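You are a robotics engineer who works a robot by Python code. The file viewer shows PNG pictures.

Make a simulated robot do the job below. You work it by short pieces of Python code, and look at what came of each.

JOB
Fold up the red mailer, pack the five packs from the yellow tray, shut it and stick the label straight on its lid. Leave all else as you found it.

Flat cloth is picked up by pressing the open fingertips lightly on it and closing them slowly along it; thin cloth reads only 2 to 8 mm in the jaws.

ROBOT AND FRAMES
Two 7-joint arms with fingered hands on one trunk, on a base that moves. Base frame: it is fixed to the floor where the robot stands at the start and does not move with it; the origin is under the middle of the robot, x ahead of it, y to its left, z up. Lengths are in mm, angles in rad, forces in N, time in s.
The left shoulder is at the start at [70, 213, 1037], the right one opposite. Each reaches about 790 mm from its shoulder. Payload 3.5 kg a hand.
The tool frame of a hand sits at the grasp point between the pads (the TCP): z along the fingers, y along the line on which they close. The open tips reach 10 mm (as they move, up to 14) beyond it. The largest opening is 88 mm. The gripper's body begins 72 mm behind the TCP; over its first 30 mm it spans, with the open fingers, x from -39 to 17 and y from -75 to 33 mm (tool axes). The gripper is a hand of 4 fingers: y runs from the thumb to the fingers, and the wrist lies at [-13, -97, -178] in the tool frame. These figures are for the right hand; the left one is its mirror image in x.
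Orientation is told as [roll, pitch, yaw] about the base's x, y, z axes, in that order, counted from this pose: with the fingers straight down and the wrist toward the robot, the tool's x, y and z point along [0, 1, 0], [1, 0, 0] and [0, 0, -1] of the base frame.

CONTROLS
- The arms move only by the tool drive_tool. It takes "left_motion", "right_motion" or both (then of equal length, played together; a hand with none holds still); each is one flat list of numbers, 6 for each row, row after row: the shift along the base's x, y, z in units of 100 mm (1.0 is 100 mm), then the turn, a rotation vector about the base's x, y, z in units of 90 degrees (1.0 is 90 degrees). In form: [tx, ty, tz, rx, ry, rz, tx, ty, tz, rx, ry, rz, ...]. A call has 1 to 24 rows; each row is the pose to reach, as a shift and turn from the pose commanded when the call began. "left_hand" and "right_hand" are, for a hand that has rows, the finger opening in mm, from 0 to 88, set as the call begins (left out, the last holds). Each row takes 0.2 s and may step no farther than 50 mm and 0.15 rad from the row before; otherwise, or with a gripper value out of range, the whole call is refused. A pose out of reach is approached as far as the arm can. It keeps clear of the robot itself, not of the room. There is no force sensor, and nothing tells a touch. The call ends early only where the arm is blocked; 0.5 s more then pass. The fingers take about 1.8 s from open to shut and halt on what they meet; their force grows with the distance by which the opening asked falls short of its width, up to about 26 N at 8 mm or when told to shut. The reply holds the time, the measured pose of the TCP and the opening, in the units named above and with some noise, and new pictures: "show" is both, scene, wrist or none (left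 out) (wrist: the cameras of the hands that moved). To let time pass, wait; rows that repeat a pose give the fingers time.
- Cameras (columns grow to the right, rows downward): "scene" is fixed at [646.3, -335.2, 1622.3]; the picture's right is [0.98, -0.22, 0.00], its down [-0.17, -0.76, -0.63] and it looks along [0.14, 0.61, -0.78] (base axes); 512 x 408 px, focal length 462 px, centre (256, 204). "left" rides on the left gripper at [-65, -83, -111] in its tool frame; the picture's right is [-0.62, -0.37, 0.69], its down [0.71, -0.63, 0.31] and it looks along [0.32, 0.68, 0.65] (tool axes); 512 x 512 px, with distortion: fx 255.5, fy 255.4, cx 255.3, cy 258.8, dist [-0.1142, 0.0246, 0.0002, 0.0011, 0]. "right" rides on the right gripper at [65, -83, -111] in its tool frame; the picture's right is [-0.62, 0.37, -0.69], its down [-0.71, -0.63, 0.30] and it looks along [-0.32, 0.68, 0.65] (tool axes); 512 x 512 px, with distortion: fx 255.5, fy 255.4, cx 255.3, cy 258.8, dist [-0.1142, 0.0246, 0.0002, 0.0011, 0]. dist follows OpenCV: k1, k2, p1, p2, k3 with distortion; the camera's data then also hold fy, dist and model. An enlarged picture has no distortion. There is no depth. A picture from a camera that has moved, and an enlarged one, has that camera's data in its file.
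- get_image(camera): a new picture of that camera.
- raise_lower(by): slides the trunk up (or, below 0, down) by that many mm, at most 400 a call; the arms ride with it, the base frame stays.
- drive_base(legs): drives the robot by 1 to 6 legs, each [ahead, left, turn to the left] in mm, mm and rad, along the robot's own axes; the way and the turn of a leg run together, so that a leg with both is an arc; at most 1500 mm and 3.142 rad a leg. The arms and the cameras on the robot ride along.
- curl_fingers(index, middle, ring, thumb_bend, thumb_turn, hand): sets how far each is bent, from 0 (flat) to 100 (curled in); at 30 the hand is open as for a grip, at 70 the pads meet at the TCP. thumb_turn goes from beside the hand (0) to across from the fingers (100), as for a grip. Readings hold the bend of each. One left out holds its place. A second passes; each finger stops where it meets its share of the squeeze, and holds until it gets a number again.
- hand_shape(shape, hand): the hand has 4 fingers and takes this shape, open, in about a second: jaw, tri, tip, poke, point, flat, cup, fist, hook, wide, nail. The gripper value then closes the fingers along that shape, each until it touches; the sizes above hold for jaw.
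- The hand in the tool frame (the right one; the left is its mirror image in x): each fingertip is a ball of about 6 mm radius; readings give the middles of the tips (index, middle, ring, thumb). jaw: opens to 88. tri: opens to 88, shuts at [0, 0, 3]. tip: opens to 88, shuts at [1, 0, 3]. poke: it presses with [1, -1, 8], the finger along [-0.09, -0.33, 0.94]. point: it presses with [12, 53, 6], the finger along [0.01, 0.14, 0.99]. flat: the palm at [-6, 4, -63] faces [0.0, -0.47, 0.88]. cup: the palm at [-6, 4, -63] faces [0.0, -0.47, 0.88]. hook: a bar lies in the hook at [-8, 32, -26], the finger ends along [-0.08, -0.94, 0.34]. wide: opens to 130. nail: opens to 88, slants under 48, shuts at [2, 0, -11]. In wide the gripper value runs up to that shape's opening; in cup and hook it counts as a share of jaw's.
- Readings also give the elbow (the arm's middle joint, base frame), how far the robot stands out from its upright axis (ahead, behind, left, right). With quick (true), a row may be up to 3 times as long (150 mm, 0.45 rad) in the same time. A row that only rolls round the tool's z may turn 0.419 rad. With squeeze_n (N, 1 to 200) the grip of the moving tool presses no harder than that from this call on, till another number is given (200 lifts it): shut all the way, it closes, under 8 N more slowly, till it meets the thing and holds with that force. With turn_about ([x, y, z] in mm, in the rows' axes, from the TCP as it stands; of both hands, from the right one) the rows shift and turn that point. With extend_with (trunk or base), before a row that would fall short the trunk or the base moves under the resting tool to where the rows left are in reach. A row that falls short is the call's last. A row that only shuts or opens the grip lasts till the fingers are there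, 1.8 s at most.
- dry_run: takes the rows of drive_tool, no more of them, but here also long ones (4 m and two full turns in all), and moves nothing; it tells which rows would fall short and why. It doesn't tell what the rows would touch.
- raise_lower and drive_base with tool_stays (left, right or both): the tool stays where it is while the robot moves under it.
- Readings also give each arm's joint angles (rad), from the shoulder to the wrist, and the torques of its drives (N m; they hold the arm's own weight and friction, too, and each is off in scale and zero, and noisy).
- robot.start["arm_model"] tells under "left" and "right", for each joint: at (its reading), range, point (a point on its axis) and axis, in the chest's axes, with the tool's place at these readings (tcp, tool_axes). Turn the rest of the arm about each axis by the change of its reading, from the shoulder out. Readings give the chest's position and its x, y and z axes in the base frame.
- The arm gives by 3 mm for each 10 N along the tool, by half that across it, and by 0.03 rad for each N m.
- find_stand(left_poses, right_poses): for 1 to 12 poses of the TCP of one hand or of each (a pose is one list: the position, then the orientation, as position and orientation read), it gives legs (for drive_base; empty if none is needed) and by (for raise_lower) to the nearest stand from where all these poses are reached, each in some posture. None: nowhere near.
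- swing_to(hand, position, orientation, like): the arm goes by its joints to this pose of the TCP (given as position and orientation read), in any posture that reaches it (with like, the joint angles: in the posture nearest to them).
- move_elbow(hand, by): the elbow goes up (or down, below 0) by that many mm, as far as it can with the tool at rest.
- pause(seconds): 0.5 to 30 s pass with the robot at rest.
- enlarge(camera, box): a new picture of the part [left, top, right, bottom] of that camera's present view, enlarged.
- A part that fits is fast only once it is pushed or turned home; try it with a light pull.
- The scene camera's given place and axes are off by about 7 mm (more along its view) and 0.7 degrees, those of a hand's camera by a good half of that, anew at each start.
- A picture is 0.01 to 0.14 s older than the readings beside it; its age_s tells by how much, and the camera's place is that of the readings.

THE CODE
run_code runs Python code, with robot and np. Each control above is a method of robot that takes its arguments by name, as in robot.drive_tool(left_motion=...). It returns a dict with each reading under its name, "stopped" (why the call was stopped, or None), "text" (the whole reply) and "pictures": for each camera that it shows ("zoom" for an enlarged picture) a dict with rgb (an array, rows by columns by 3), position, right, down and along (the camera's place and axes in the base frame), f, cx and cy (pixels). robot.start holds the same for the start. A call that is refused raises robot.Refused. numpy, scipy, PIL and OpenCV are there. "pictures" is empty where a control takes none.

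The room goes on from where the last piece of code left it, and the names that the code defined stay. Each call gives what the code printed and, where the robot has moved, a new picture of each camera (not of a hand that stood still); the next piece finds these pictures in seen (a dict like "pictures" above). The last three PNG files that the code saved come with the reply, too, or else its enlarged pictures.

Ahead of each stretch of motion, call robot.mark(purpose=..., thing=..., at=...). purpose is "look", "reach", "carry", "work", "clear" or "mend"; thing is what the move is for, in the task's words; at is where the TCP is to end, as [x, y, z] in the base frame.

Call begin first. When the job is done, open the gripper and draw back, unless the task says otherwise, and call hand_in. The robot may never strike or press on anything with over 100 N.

Request:
begin()

```text
The code runs in /workdir/runs/start0.
t: 0.0
left_position: [477.1, 295.1, 875.5]
left_orientation: [-0.001, 0.002, 0.0]
left_gripper_width: 87.7
left_shape: jaw
left_bend: [30.0, 30.0, 30.0, 30.0, 97.0]
left_fingertips: [[-5.6, 49.0, 1.7], [8.8, 49.4, 2.7], [23.2, 50.5, -0.4], [0.3, -49.6, 1.5]]
left_joint angles: [2.676, 0.007, -0.431, 2.176, -0.384, 0.101, -0.248]
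left_joint torques: [11.3, -2.48, -0.52, -3.87, -0.14, 0.47, 0.02]
left_elbow: [228.2, 225.2, 1292.0]
right_position: [514.1, -172.0, 971.6]
right_orientation: [0.0, 0.002, 0.0]
right_gripper_width: 87.8
right_shape: jaw
right_bend: [30.0, 30.0, 30.0, 30.0, 97.0]
right_fingertips: [[5.5, 49.0, 2.0], [-9.2, 49.9, 3.5], [-23.0, 49.6, 0.0], [-0.2, -50.6, 1.3]]
right_joint angles: [2.899, -0.066, 0.051, 2.018, -0.003, -0.23, 0.086]
right_joint torques: [9.06, 1.4, -0.11, -5.28, 0.03, 0.42, 0.02]
right_elbow: [170.6, -189.7, 1315.9]
trunk travel left (down, up): [-600.0, 240.0]
robot x, y, heading: [1.4, -0.3, 0.007]
stands out: [577.0, 265.0, 357.0, 269.0]
chest position: [3.0, 1.5, 1037.5]
chest axes: [[1.0, 0.0, -0.0027], [0.0, 1.0, -0.0004], [0.0027, 0.0004, 1.0]]
at 0 s; pictures: scene, right, left
```

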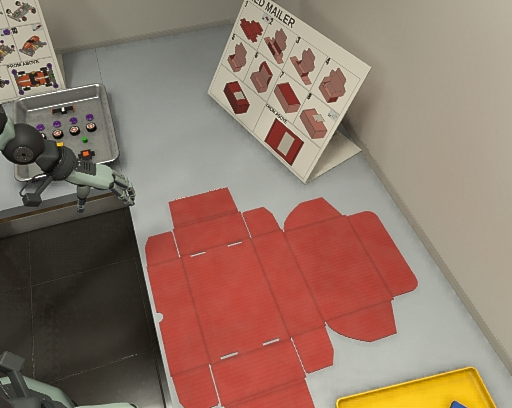

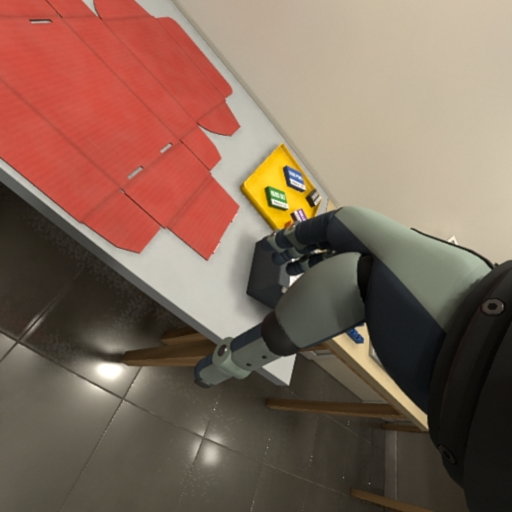

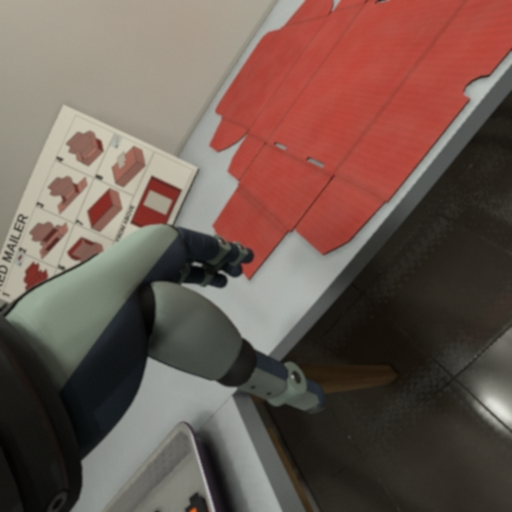

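```python
from PIL import Image
import json
print(robot.start.keys())
for k,v in robot.start['pictures'].items():
    print(k,{a:b for a,b in v.items() if a!='rgb'})
print(robot.start['arm_model'])
r=robot.enlarge(camera='scene',box=[200,0,380,190])
z=r['pictures']['zoom']; print(z['rgb'].shape,{a:b for a,b in z.items() if a!='rgb'})
Image.fromarray(z['rgb']).resize((z['rgb'].shape[1]*2,z['rgb'].shape[0]*2),Image.LANCZOS).save('a.png')
print(r['text'])
```

```text
dict_keys(['stopped', 'text', 't', 'left_position', 'left_orientation', 'left_gripper_width', 'left_shape', 'left_bend', 'left_fingertips', 'left_joint angles', 'left_joint torques', 'left_elbow', 'right_position', 'right_orientation', 'right_gripper_width', 'right_shape', 'right_bend', 'right_fingertips', 'right_joint angles', 'right_joint torques', 'right_elbow', 'trunk travel left (down, up)', 'robot x, y, heading', 'stands out', 'chest position', 'chest axes', 'pictures', 'arm_model'])
scene {'position': array([ 646.3, -335.2, 1622.3]), 'right': array([ 0.9762, -0.217 ,  0.    ]), 'down': array([-0.1693, -0.7616, -0.6256]), 'along': array([ 0.1358,  0.6107, -0.7802]), 'f': 462.2, 'cx': 256.0, 'cy': 204.0, 'age_s': 0.099}
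right {'position': array([ 430.2, -105.3, 1081.9]), 'right': array([ 0.3699, -0.6191,  0.6928]), 'down': array([-0.6306, -0.7149, -0.3022]), 'along': array([ 0.6823, -0.3252, -0.6548]), 'f': 255.5, 'cx': 255.3, 'cy': 258.8, 'fy': 255.4, 'dist': array([-0.1142,  0.0246,  0.0002,  0.0011,  0.    ]), 'model': 'radial', 'age_s': 0.106}
left {'position': array([395.9, 230.9, 986.1]), 'right': array([-0.371 , -0.6187, -0.6925]), 'down': array([-0.6301,  0.7155, -0.3018]), 'along': array([ 0.6822,  0.3244, -0.6553]), 'f': 255.5, 'cx': 255.3, 'cy': 258.8, 'fy': 255.4, 'dist': array([-0.1142,  0.0246,  0.0002,  0.0011,  0.    ]), 'model': 'radial', 'age_s': 0.104}
{'left': {'at': [2.67629, 0.00646, -0.43075, 2.17695, -0.3831, 0.10175, -0.24696], 'range': [[-1.15192, 2.96706], [-0.40143, 2.56563], [-2.56563, 2.56563], [0.03491, 2.51327], [-1.46608, 1.46608], [-2.00713, 2.00713], [-3.00197, 3.00197]], 'point': [[67.2, 145.0, 0.4], [67.2, 212.5, 0.4], [106.7, 213.0, 79.6], [222.4, 226.4, 252.7], [337.9, 308.7, 80.0], [375.8, 306.9, 18.4], [409.1, 307.0, -25.3]], 'axis': [[0.0, -1.0, -0.0004], [-0.8949, -0.0002, 0.4463], [-0.4463, -0.0062, -0.8949], [-0.3764, 0.9085, 0.1814], [0.8293, 0.2431, 0.5031], [0.1947, -0.9697, 0.1476], [-0.6053, -0.0004, 0.796]], 'slides': [False, False, False, False, False, False, False], 'tcp': [473.4, 294.4, -159.0], 'tool_axes': [[0.0, 1.0, 0.0004], [1.0, 0.0, 0.0044], [0.0044, 0.0004, -1.0]]}, 'right': {'at': [2.89864, -0.06685, 0.05096, 2.01812, -0.00279, -0.23126, 0.08482], 'range': [[-1.15192, 2.96706], [-0.40143, 2.56563], [-2.56563, 2.56563], [0.03491, 2.51327], [-1.46608, 1.46608], [-2.00713, 2.00713], [-3.00197, 3.00197]], 'point': [[67.2, -145.8, 0.3], [67.2, -213.3, 0.3], [88.2, -207.4, 86.1], [165.3, -192.3, 279.3], [354.5, -186.1, 160.5], [410.3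, -184.6, 114.5], [443.6, -184.6, 70.7]], 'axis': [[0.0, -1.0, -0.0004], [0.9713, 0.0001, -0.238], [0.2375, 0.0663, 0.9691], [-0.0654, 0.9965, -0.0522], [-0.6333, -0.0819, -0.7696], [0.0676, -0.9964, 0.0504], [0.6053, 0.0008, -0.796]], 'slides': [False, False, False, False, False, False, False], 'tcp': [507.9, -171.8, -62.9], 'tool_axes': [[-0.0001, 1.0, 0.0009], [1.0, 0.0001, 0.0044], [0.0044, 0.0009, -1.0]]}}
(408, 512, 3) {'position': array([ 646.3, -335.2, 1622.3]), 'right': array([ 0.9762, -0.217 ,  0.    ]), 'down': array([-0.1693, -0.7616, -0.6256]), 'along': array([ 0.1358,  0.6107, -0.7802]), 'f': 992.6, 'cx': 183.0, 'cy': 438.1, 'age_s': 0.099}
2.15 times; it has an f, cx and cy of its own
at 0 s; pictures: a.png
```

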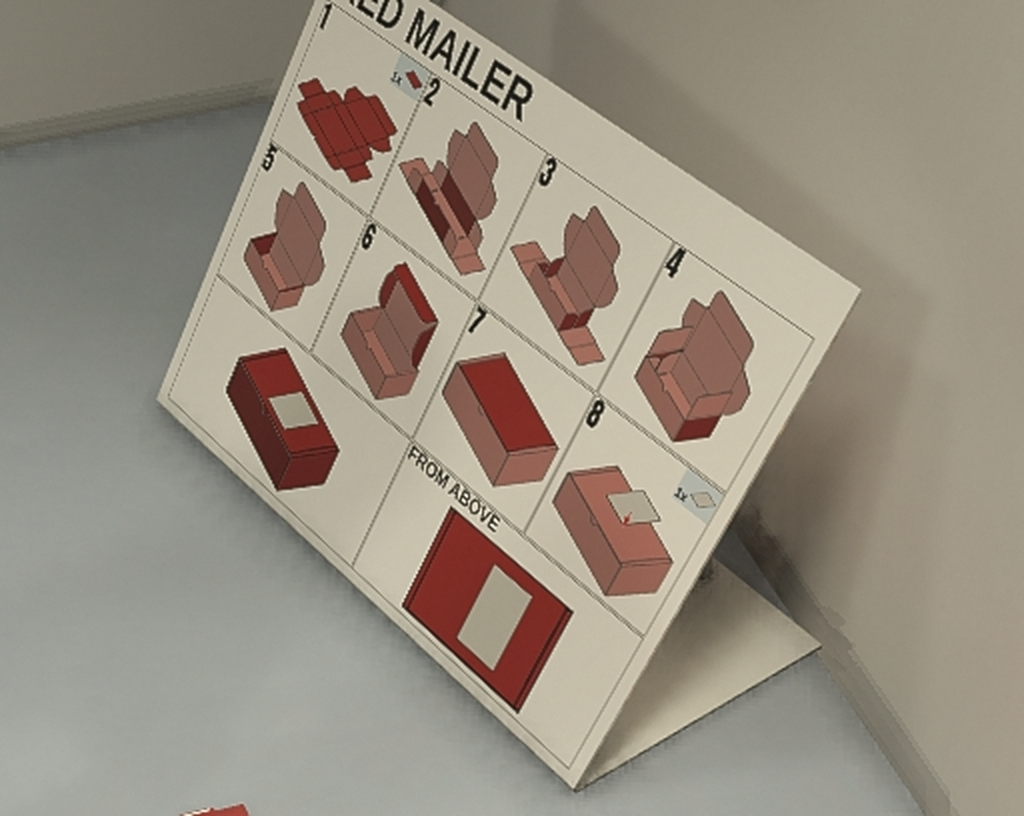

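```python
import cv2
def zoom(cam,box,name=None,scale=2):
    r=robot.enlarge(camera=cam,box=box)
    z=r['pictures']['zoom']
    if name:
        Image.fromarray(z['rgb']).resize((int(z['rgb'].shape[1]*scale),int(z['rgb'].shape[0]*scale)),Image.LANCZOS).save(name)
    return z
z1=zoom('scene',[220,10,305,78],'a.png')
z2=zoom('scene',[275,40,360,108],'b.png')
z3=zoom('scene',[215,75,330,170],'c.png')
```

```text
at 0 s; pictures: a.png, b.png, c.png
```

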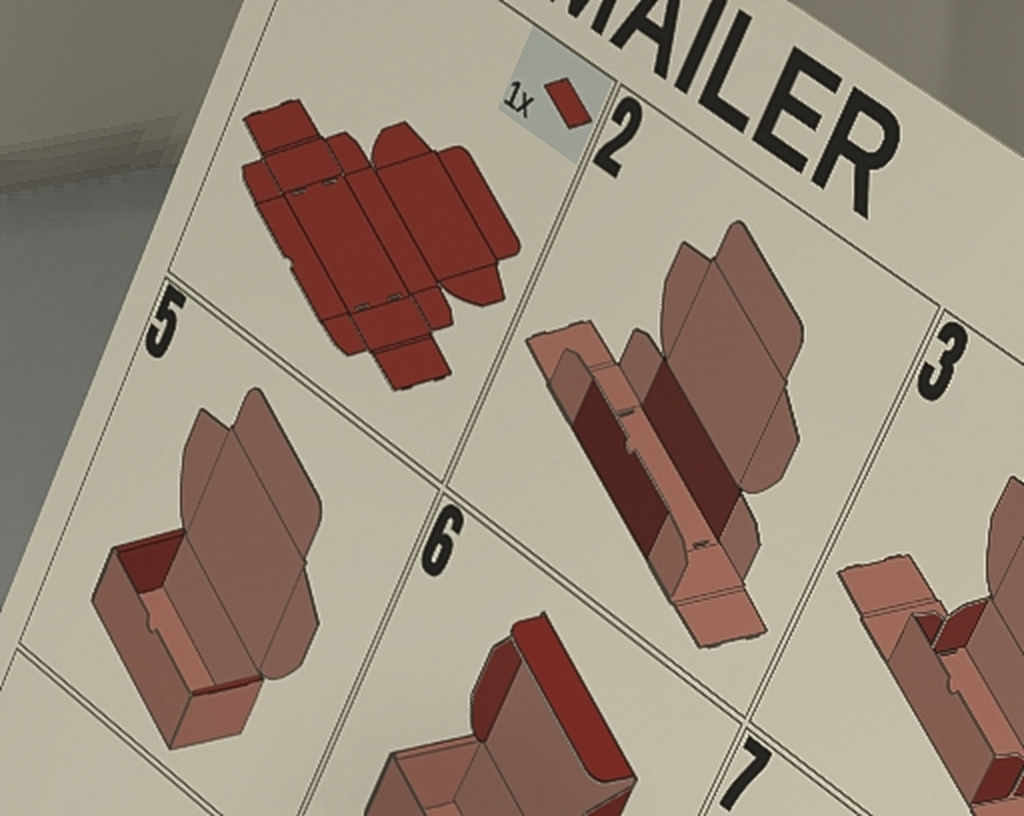

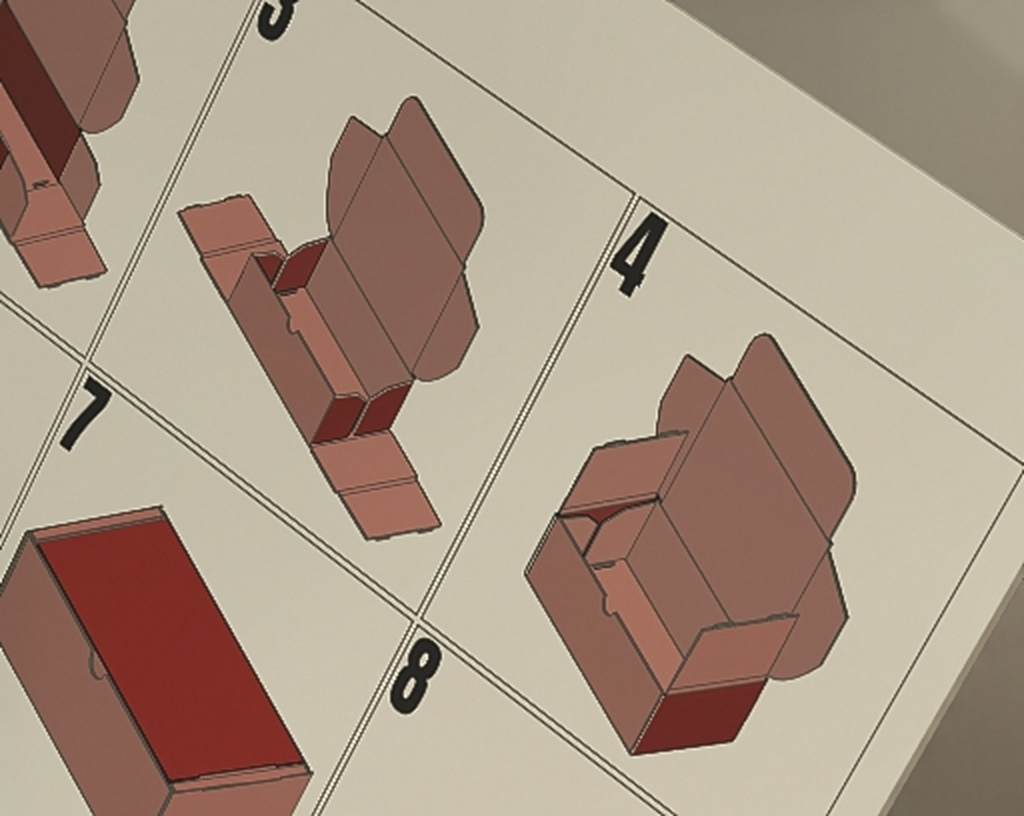

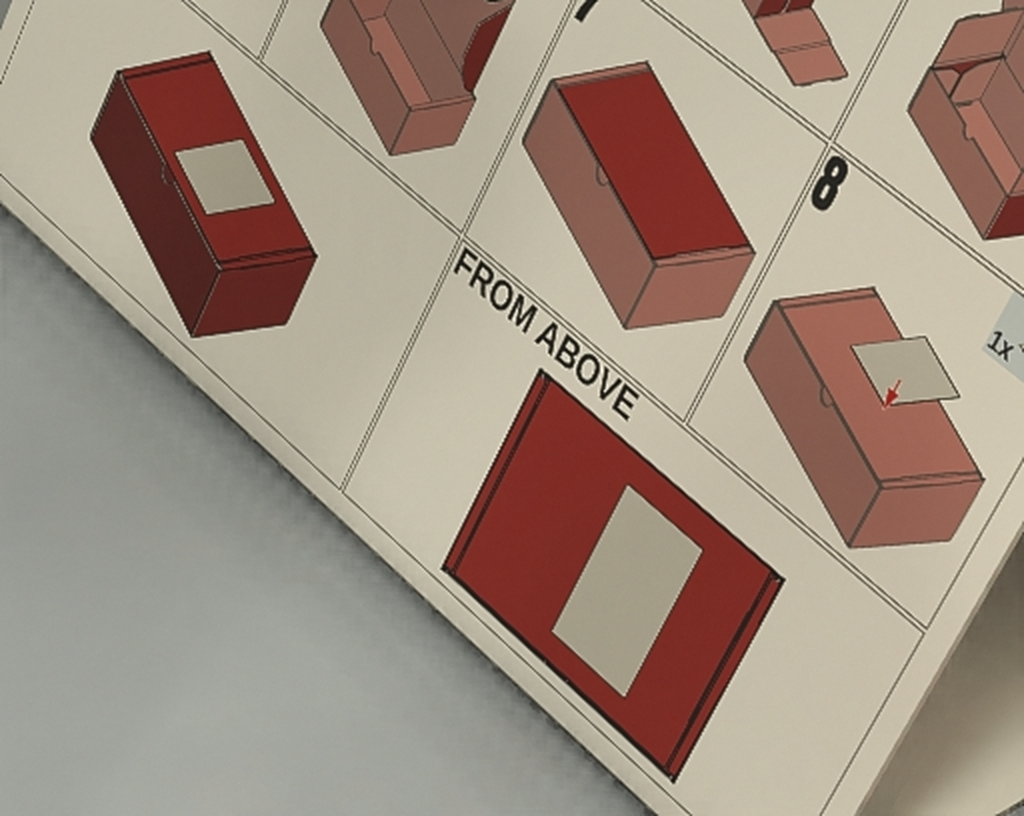

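```python
zs=zoom('scene',[130,170,430,408],'a.png')
zr=zoom('right',[220,130,380,320],'b.png')
zr2=zoom('right',[0,0,280,280],'c.png')
print(zr['rgb'].shape)
```

```text
(512, 512, 3)
at 0 s; pictures: a.png, b.png, c.png
```

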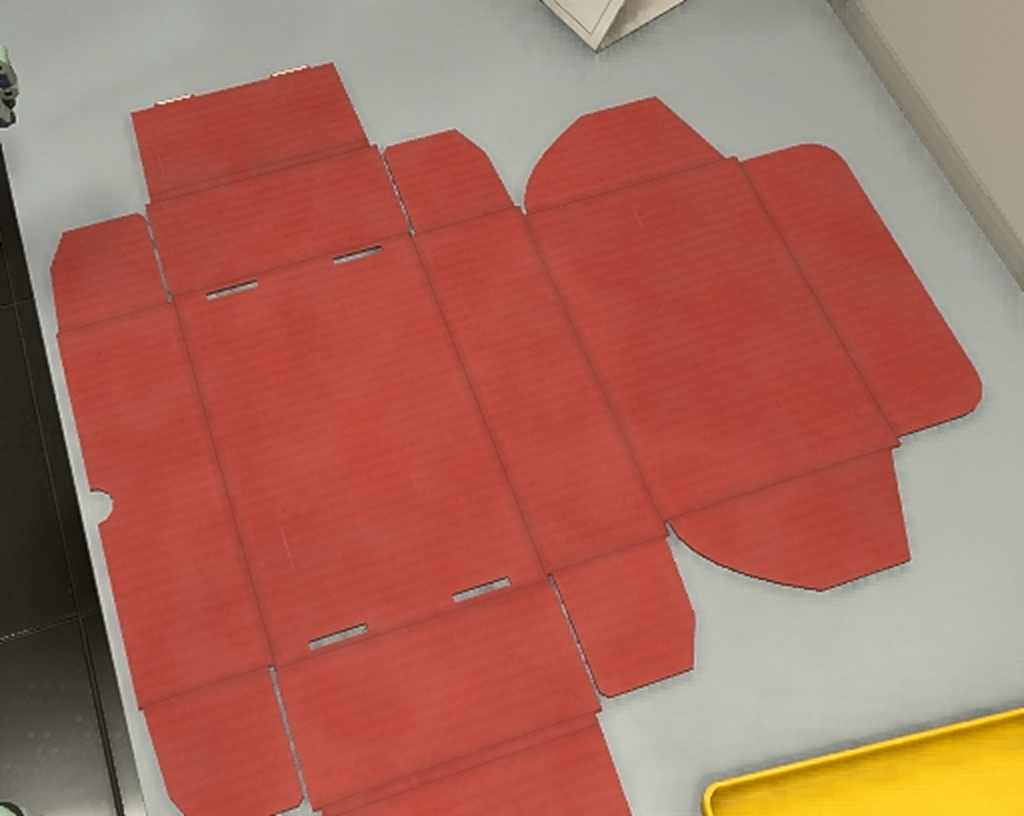

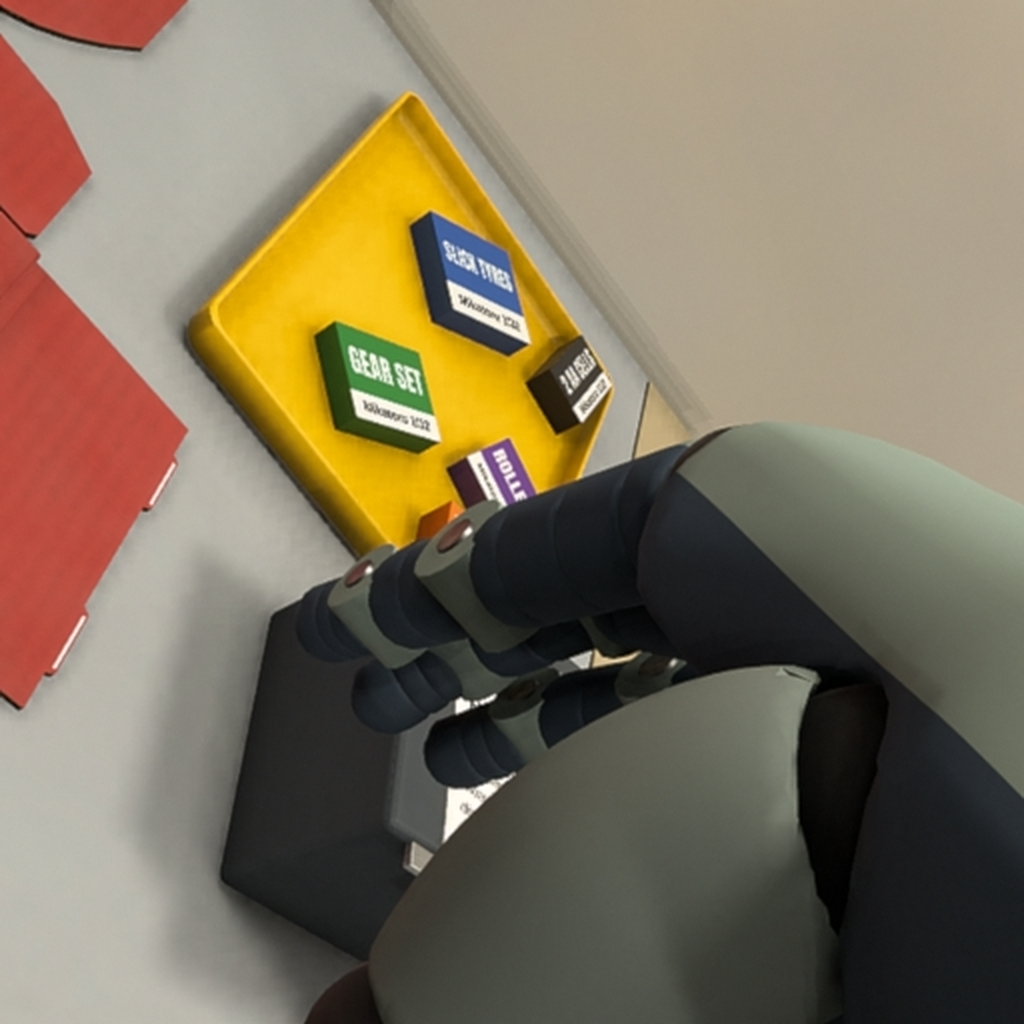

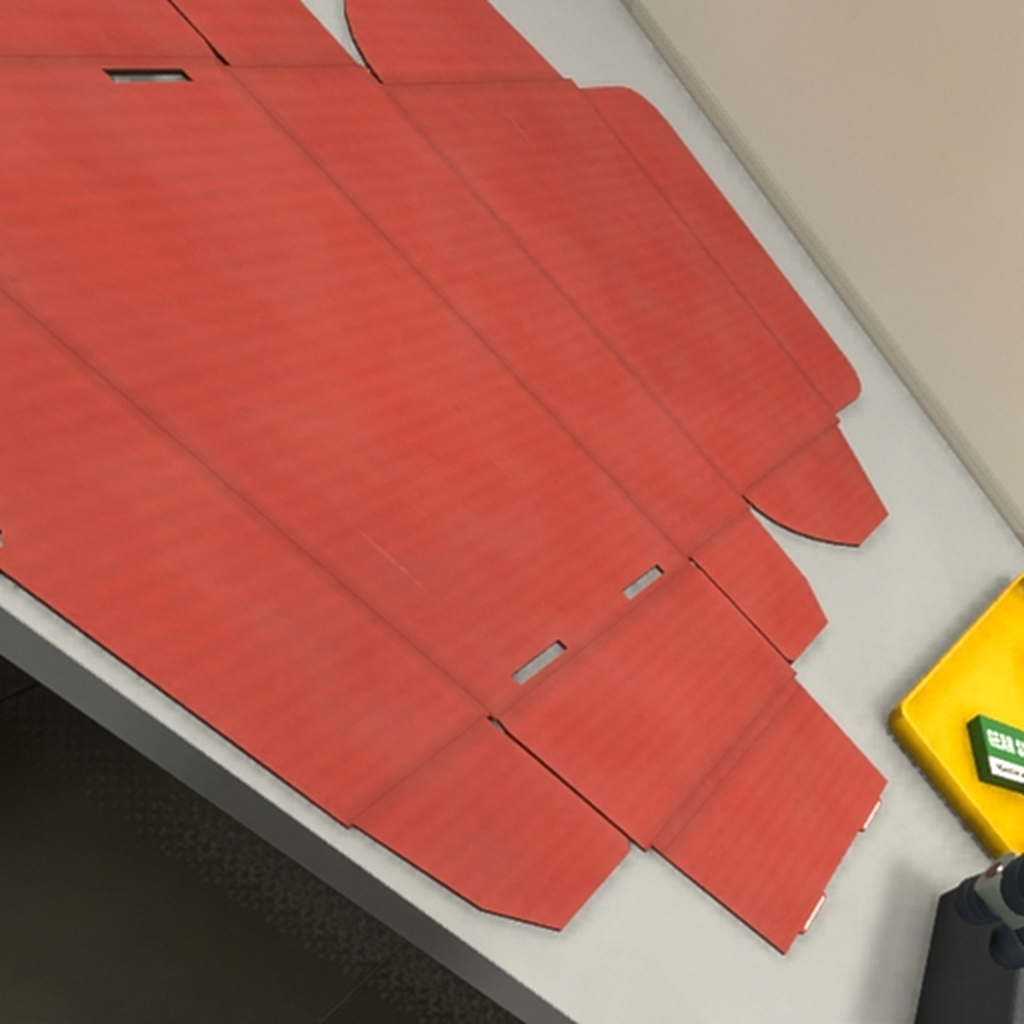

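```python
def ray(cam,u,v,s=1.0):
    # s: scale of shown image relative to the camera's image
    u=(u+0.5)/s-0.5; v=(v+0.5)/s-0.5
    if 'dist' in cam and cam.get('dist') is not None:
        K=np.array([[cam['f'],0,cam['cx']],[0,cam.get('fy',cam['f']),cam['cy']],[0,0,1]])
        p=cv2.undistortPoints(np.array([[[u,v]]],float),K,np.array(cam['dist'],float))[0,0]
        x,y=p
    else:
        x=(u-cam['cx'])/cam['f']; y=(v-cam['cy'])/cam['f']
    d=x*np.array(cam['right'])+y*np.array(cam['down'])+np.array(cam['along'])
    return np.array(cam['position'],float),d/np.linalg.norm(d)
def tri(*rays):
    A=np.zeros((3,3));b=np.zeros(3)
    for o,d in rays:
        M=np.eye(3)-np.outer(d,d);A+=M;b+=M@o
    p=np.linalg.solve(A,b)
    return p,[round(float(np.linalg.norm(np.cross(p-o,d))),1) for o,d in rays]
def onz(r,z):
    o,d=r; return o+d*(z-o[2])/d[2]
def proj(cam,P,s=1.0):
    P=np.atleast_2d(np.array(P,float))-np.array(cam['position'])
    x=P@np.array(cam['right']);y=P@np.array(cam['down']);z=P@np.array(cam['along'])
    x=x/z;y=y/z
    if 'dist' in cam and cam.get('dist') is not None:
        k1,k2,p1,p2,k3=cam['dist'];r2=x*x+y*y;k=1+k1*r2+k2*r2*r2
        x,y=x*k+2*p1*x*y+p2*(r2+2*x*x),y*k+p1*(r2+2*y*y)+2*p2*x*y
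    u=cam['f']*x+cam['cx'];v=cam.get('fy',cam['f'])*y+cam['cy']
    return np.stack([(u+0.5)*s-0.5,(v+0.5)*s-0.5],1)
np.set_printoptions(precision=1,suppress=True)
pairs=[((338,636),(539,662)),((481,589),(643,582)),((358,255),(148,75)),((273,667),(490,716)),((550,575),(690,559)),((413,233),(229,65)),((668,523),(745,497)),((910,560),(888,514)),((141,710),(350,827))]
for a,b in pairs:
    print(tri(ray(zs,*a,2),ray(zr2,*b,2)))
zl=zoom('left',[200,0,512,312],'a.png')
```

```text
(array([665.1, -26. , 795.9]), [4.7, 4.7])
(array([745.8, -16.4, 792.5]), [5.0, 5.0])
(array([725.1, 212.1, 787.6]), [7.9, 7.9])
(array([628.8, -35. , 798. ]), [4.2, 4.2])
(array([784.8, -16.5, 791.1]), [5.2, 5.2])
(array([762.6, 220. , 788. ]), [8.5, 8.5])
(array([857.6,  -1.2, 789.8]), [5.3, 5.3])
(array([982.3, -48.7, 787.3]), [4.0, 4.0])
(array([559.3, -43.8, 803.3]), [3.9, 3.9])
at 0 s; pictures: a.png
```

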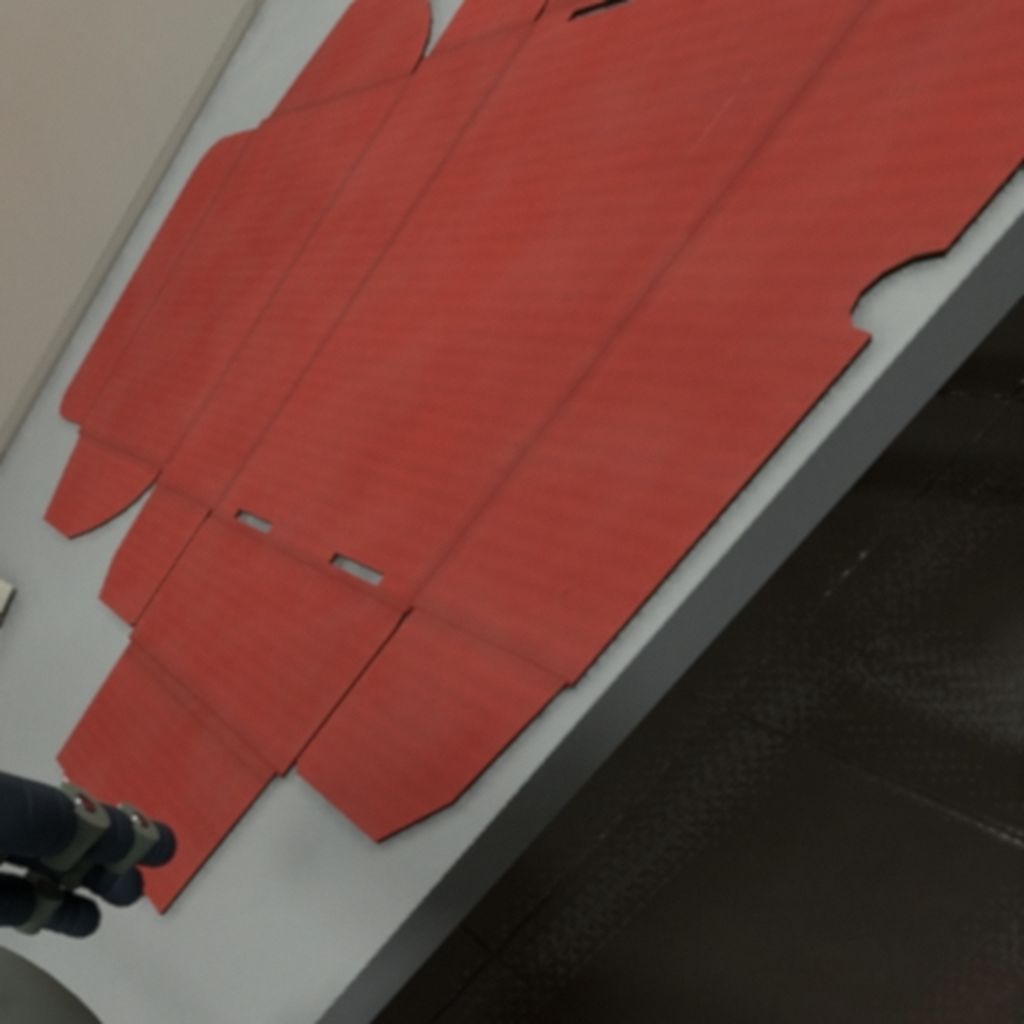

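```python
def tiles(cam,box,size):
    out=[]
    l,t,r,b=box
    W,H=(512,408) if cam=='scene' else (512,512)
    sh=size*H/W
    xs=np.linspace(l,r-size,max(1,int(np.ceil((r-l)/size*1.1))));ys=np.linspace(t,b-sh,max(1,int(np.ceil((b-t)/sh*1.1))))
    for y in ys:
        for x in xs:
            out.append(robot.enlarge(camera=cam,box=[int(x),int(y),int(x+size),int(y+sh)])['pictures']['zoom'])
    return out
def topview(ts,z,xr,yr,res):
    # image: row = -x (far is up), col = -y
    xs=np.arange(xr[1],xr[0],-res);ys=np.arange(yr[1],yr[0],-res)
    X,Y=np.meshgrid(xs,ys,indexing='ij');P=np.stack([X.ravel(),Y.ravel(),np.full(X.size,z)],1)
    img=np.zeros(X.shape+(3,),np.uint8);best=np.full(X.shape,0.0)
    for c in ts:
        uv=proj(c,P).astype(np.float32);u=uv[:,0].reshape(X.shape);v=uv[:,1].reshape(X.shape)
        h,w=c['rgb'].shape[:2]
        m=np.minimum(np.minimum(u,w-1-u),np.minimum(v,h-1-v))
        m[((P-c['position'])@c['along']).reshape(X.shape)<=0]=-1
        im=cv2.remap(c['rgb'],u,v,cv2.INTER_LINEAR);k=m>best;img[k]=im[k];best[k]=m[k]
    return img
T0={'scene':tiles('scene',[130,170,440,408],90),'right':tiles('right',[0,0,260,280],90),'left':tiles('left',[190,0,512,300],90)}
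print({k:len(v) for k,v in T0.items()})
TV={}
for k,n in zip(T0,'abc'):
    TV[k]=topview(T0[k],790,(500,1120),(-240,420),0.5);Image.fromarray(TV[k]).save(n+'.png')
```

```text
{'scene': 16, 'right': 16, 'left': 16}
at 0 s; pictures: a.png, b.png, c.png
```

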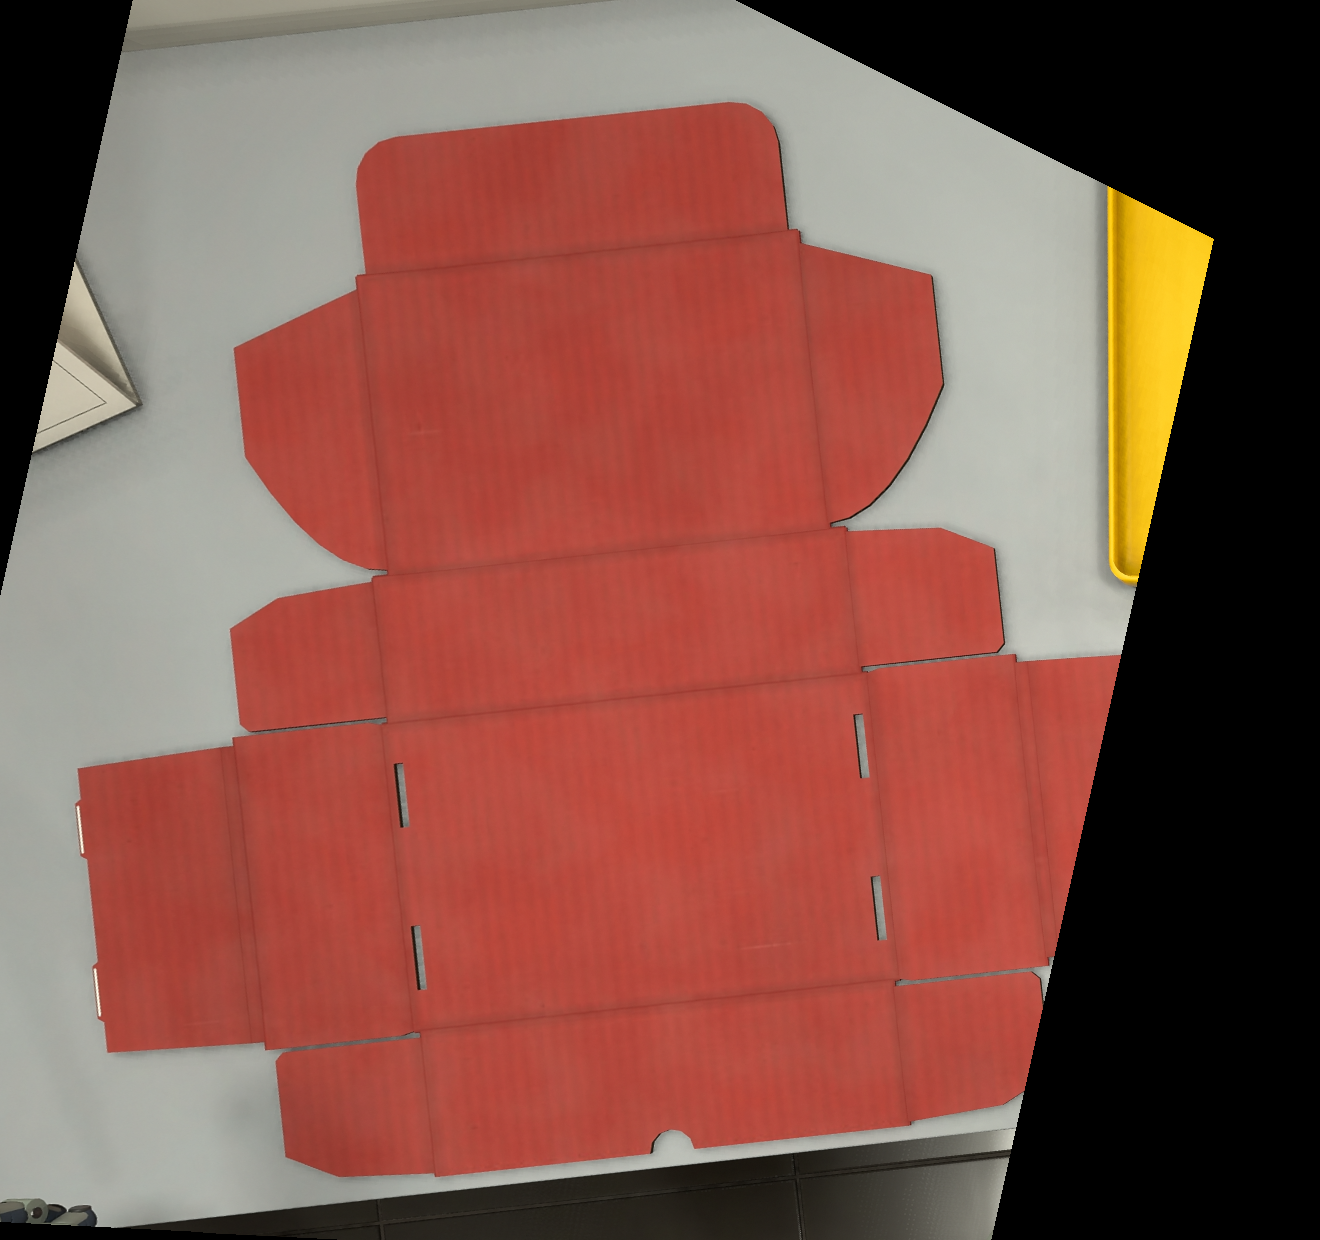

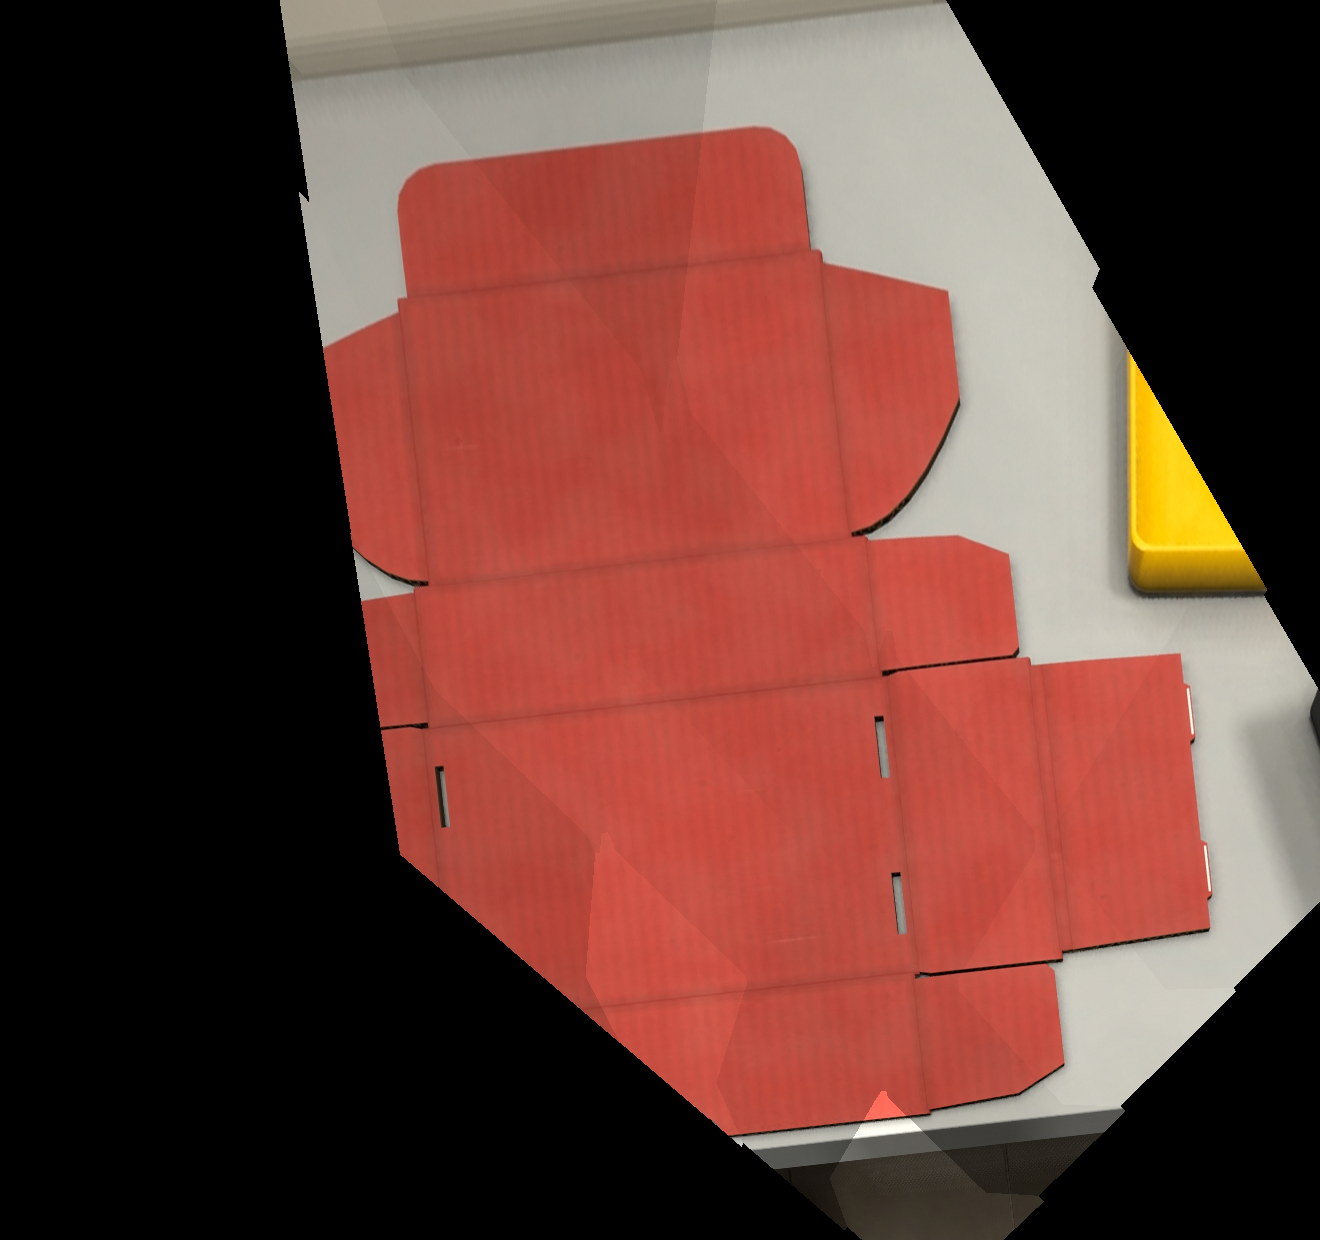

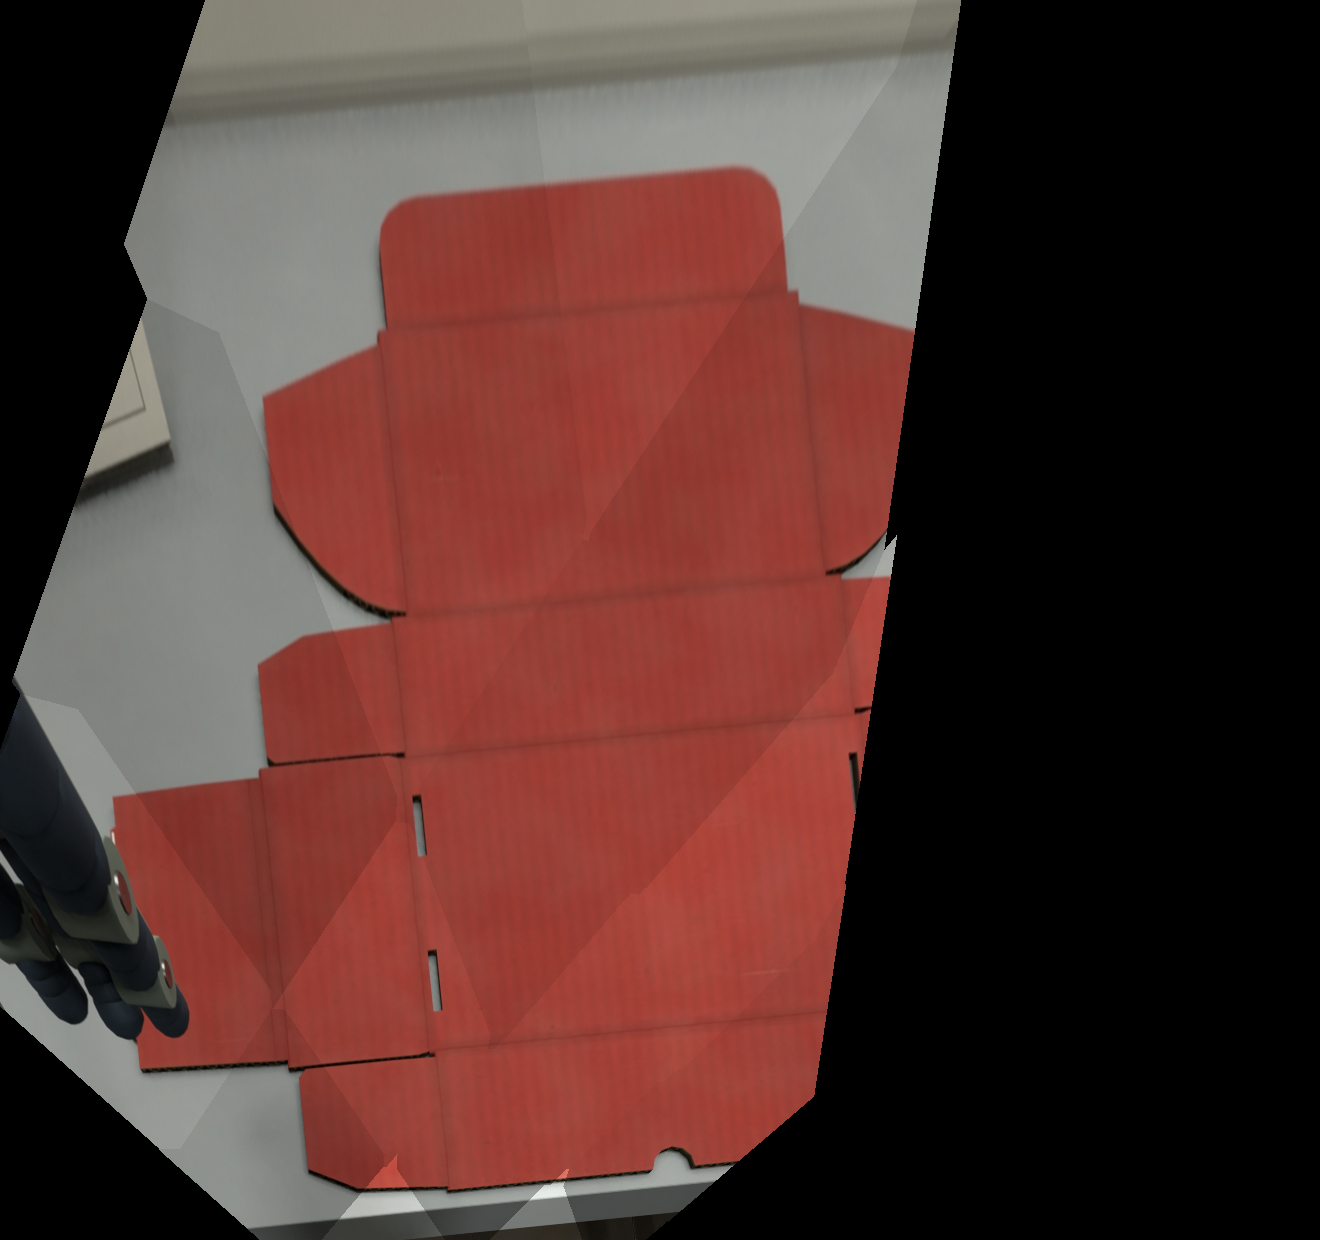

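```python
from scipy.optimize import least_squares
from scipy.spatial.transform import Rotation as Rot
obs={'scene':{1:(357,276),2:(799,230),3:(234,348),4:(245,457),5:(932,275),6:(943,383),7:(230,629),8:(994,548),9:(401.5,795),10:(419,958),11:(861.5,746),12:(879,908),13:(78,769),14:(108,1052),15:(233,738),16:(265,1049),17:(286,1157),18:(435,1176),19:(911,1125),20:(1016,654),21:(1049,965),22:(847,527),23:(372,576)},
'right':{1:(398,299),2:(821,250),5:(948,291),6:(959,400),8:(1009,554),9:(442.5,797),11:(882,747),12:(899,903),19:(930,1112),20:(1030,658),21:(1062,958),22:(867,537),23:(414,588),24:(1180,654),25:(1210,928)},
'left':{1:(378,331),2:(797,290),3:(263,397),4:(274,505),7:(258,665),9:(419.5,826),10:(435,980),13:(113,797),14:(142,1068),15:(259,770),16:(289,1067),17:(308,1169),18:(447,1188),23:(391,618)}}
C0=robot.start['pictures']
cams=['scene','right','left']
def tv2w(c,r): return np.array([1120-r*0.5,420-c*0.5,790.])
pos0={k:T0[k][0]['position'] for k in cams}
print(pos0)
dirs={k:{i:(tv2w(*p)-pos0[k])/np.linalg.norm(tv2w(*p)-pos0[k]) for i,p in obs[k].items()} for k in cams}
def hits(x):
    z=x[0];H={}
    for j,k in enumerate(cams):
        dp=x[1+6*j:4+6*j];R=Rot.from_rotvec(x[4+6*j:7+6*j]).as_matrix()
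        for i,d in dirs[k].items(): H.setdefault(i,[]).append(onz((pos0[k]+dp,R@d),z)[:2])
    return H
def res(x):
    r=[]
    for i,h in hits(x).items():
        h=np.array(h); r+=list(((h-h.mean(0))/0.5).ravel())
    for j,k in enumerate(cams):
        s=(5,0.008) if k=='scene' else (2.5,0.005)
        r+=list(x[1+6*j:4+6*j]/s[0])+list(x[4+6*j:7+6*j]/s[1])
    return np.array(r)
x0=np.zeros(19);x0[0]=790
sol=least_squares(res,x0,x_scale=[1]+[1,1,1,.002,.002,.002]*3)
x=sol.x;cov=np.linalg.inv(sol.jac.T@sol.jac)
print('z',x[0],np.sqrt(cov[0,0]),sol.cost)
for j,k in enumerate(cams): print(k,x[1+6*j:4+6*j],np.degrees(x[4+6*j:7+6*j]).round(2).tolist())
H={i:np.mean(h,0) for i,h in hits(x).items()}
for i in sorted(H): print(i,H[i])
```

```text
{'scene': array([ 646.3, -335.2, 1622.3]), 'right': array([ 430.2, -105.3, 1081.9]), 'left': array([395.9, 230.9, 986.1])}
z 778.7415491332023 2.625471941314297 19.580848071866342
scene [ 5.4 -0.7 -4.9] [-0.52, -0.08, 0.02]
right [-5.8 -0.7  0.9] [0.15, 0.02, -0.07]
left [4.4 0.9 0.3] [-0.14, 0.1, 0.35]
1 [988.8 234.7]
2 [1013.    13.8]
3 [953.  295.5]
4 [897.4 289.6]
5 [990.9 -52.6]
6 [935.4 -58.2]
7 [812.2 297.3]
8 [853.8 -84. ]
9 [728.9 211.8]
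10 [647.5 202.9]
11 [753.9 -17.7]
12 [672.6 -26.5]
13 [742.1 373. ]
14 [600.1 357.4]
15 [757.4 296.1]
16 [601.4 279.7]
17 [547.5 269.2]
18 [538.  195.4]
19 [563.7 -42.5]
20 [800.1 -94.9]
21 [ 643.8 -111.5]
22 [863.6 -10.2]
23 [838.2 226.9]
24 [ 801.8 -173. ]
25 [ 659.2 -188.4]
at 0 s; pictures: none, as the robot has not moved
```

```python
CAL={}
for j,k in enumerate(cams): CAL[k]=(x[1+6*j:4+6*j].copy(),Rot.from_rotvec(x[4+6*j:7+6*j]).as_matrix())
def fixs(c,k='scene'):
    dp,R=CAL[k];c=dict(c);c['position']=np.array(c['position'])+dp
    for a in ('right','down','along'): c[a]=R@np.array(c[a])
    return c
ctr=np.mean([H[i] for i in (9,10,11,12)],0)
a1=np.arctan2(*((H[9]+H[10]-H[11]-H[12])*[-1,1]));a2=np.arctan2(*((H[14]+H[13]-H[24]-H[25])*[-1,1]))
print(ctr,np.degrees([a1,a2]).round(2).tolist())
th0=a2
Rb=np.array([[np.cos(th0),-np.sin(th0)],[np.sin(th0),np.cos(th0)]])
for i in sorted(H): print(i,(H[i]-ctr)@Rb)
def topview2(ts,z,ur,vr,res,c0,R2):
    us=np.arange(ur[1],ur[0],-res);vs=np.arange(vr[1],vr[0],-res)
    U,V=np.meshgrid(us,vs,indexing='ij');XY=np.stack([U.ravel(),V.ravel()],1)@R2.T+c0
    P=np.c_[XY,np.full(U.size,z)]
    img=np.zeros(U.shape+(3,),np.uint8);best=np.full(U.shape,0.0)
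    for c in ts:
        uv=proj(c,P).astype(np.float32);u=uv[:,0].reshape(U.shape);v=uv[:,1].reshape(U.shape)
        h,w=c['rgb'].shape[:2]
        m=np.minimum(np.minimum(u,w-1-u),np.minimum(v,h-1-v))
        m[((P-c['position'])@c['along']).reshape(U.shape)<=0]=-1
        im=cv2.remap(c['rgb'],u,v,cv2.INTER_LINEAR);k=m>best;img[k]=im[k];best[k]=m[k]
    return img
im=topview2([fixs(c) for c in T0['scene']],778.7,(-200,400),(-300,300),0.5,ctr,Rb)
Image.fromarray(im).save('a.png')
ze=zoom('left',[400,100,485,185],'b.png')
zf=zoom('left',[170,210,350,430],'c.png')
```

```text
[700.7  92.6] [6.24, 6.21]
1 [301.8 110.1]
2 [ 301.9 -112.2]
3 [272.7 174.3]
4 [216.8 174.5]
5 [ 272.8 -175.8]
6 [ 217.  -175.4]
7 [133.  191.4]
8 [ 133.1 -192.2]
9 [ 40.9 115.4]
10 [-41.  115.4]
11 [  41.  -115.4]
12 [ -40.8 -115.4]
13 [ 71.5 274.2]
14 [-71.4 274.1]
15 [ 78.3 196.1]
16 [-78.5 196.7]
17 [-133.2  192.1]
18 [-150.6  119.7]
19 [-150.9 -119.6]
20 [  78.5 -197.2]
21 [ -78.6 -196.8]
22 [ 150.8 -119.8]
23 [151.3 118.6]
24 [  71.7 -275. ]
25 [ -71.7 -274.9]
at 0 s; pictures: a.png, b.png, c.png
```

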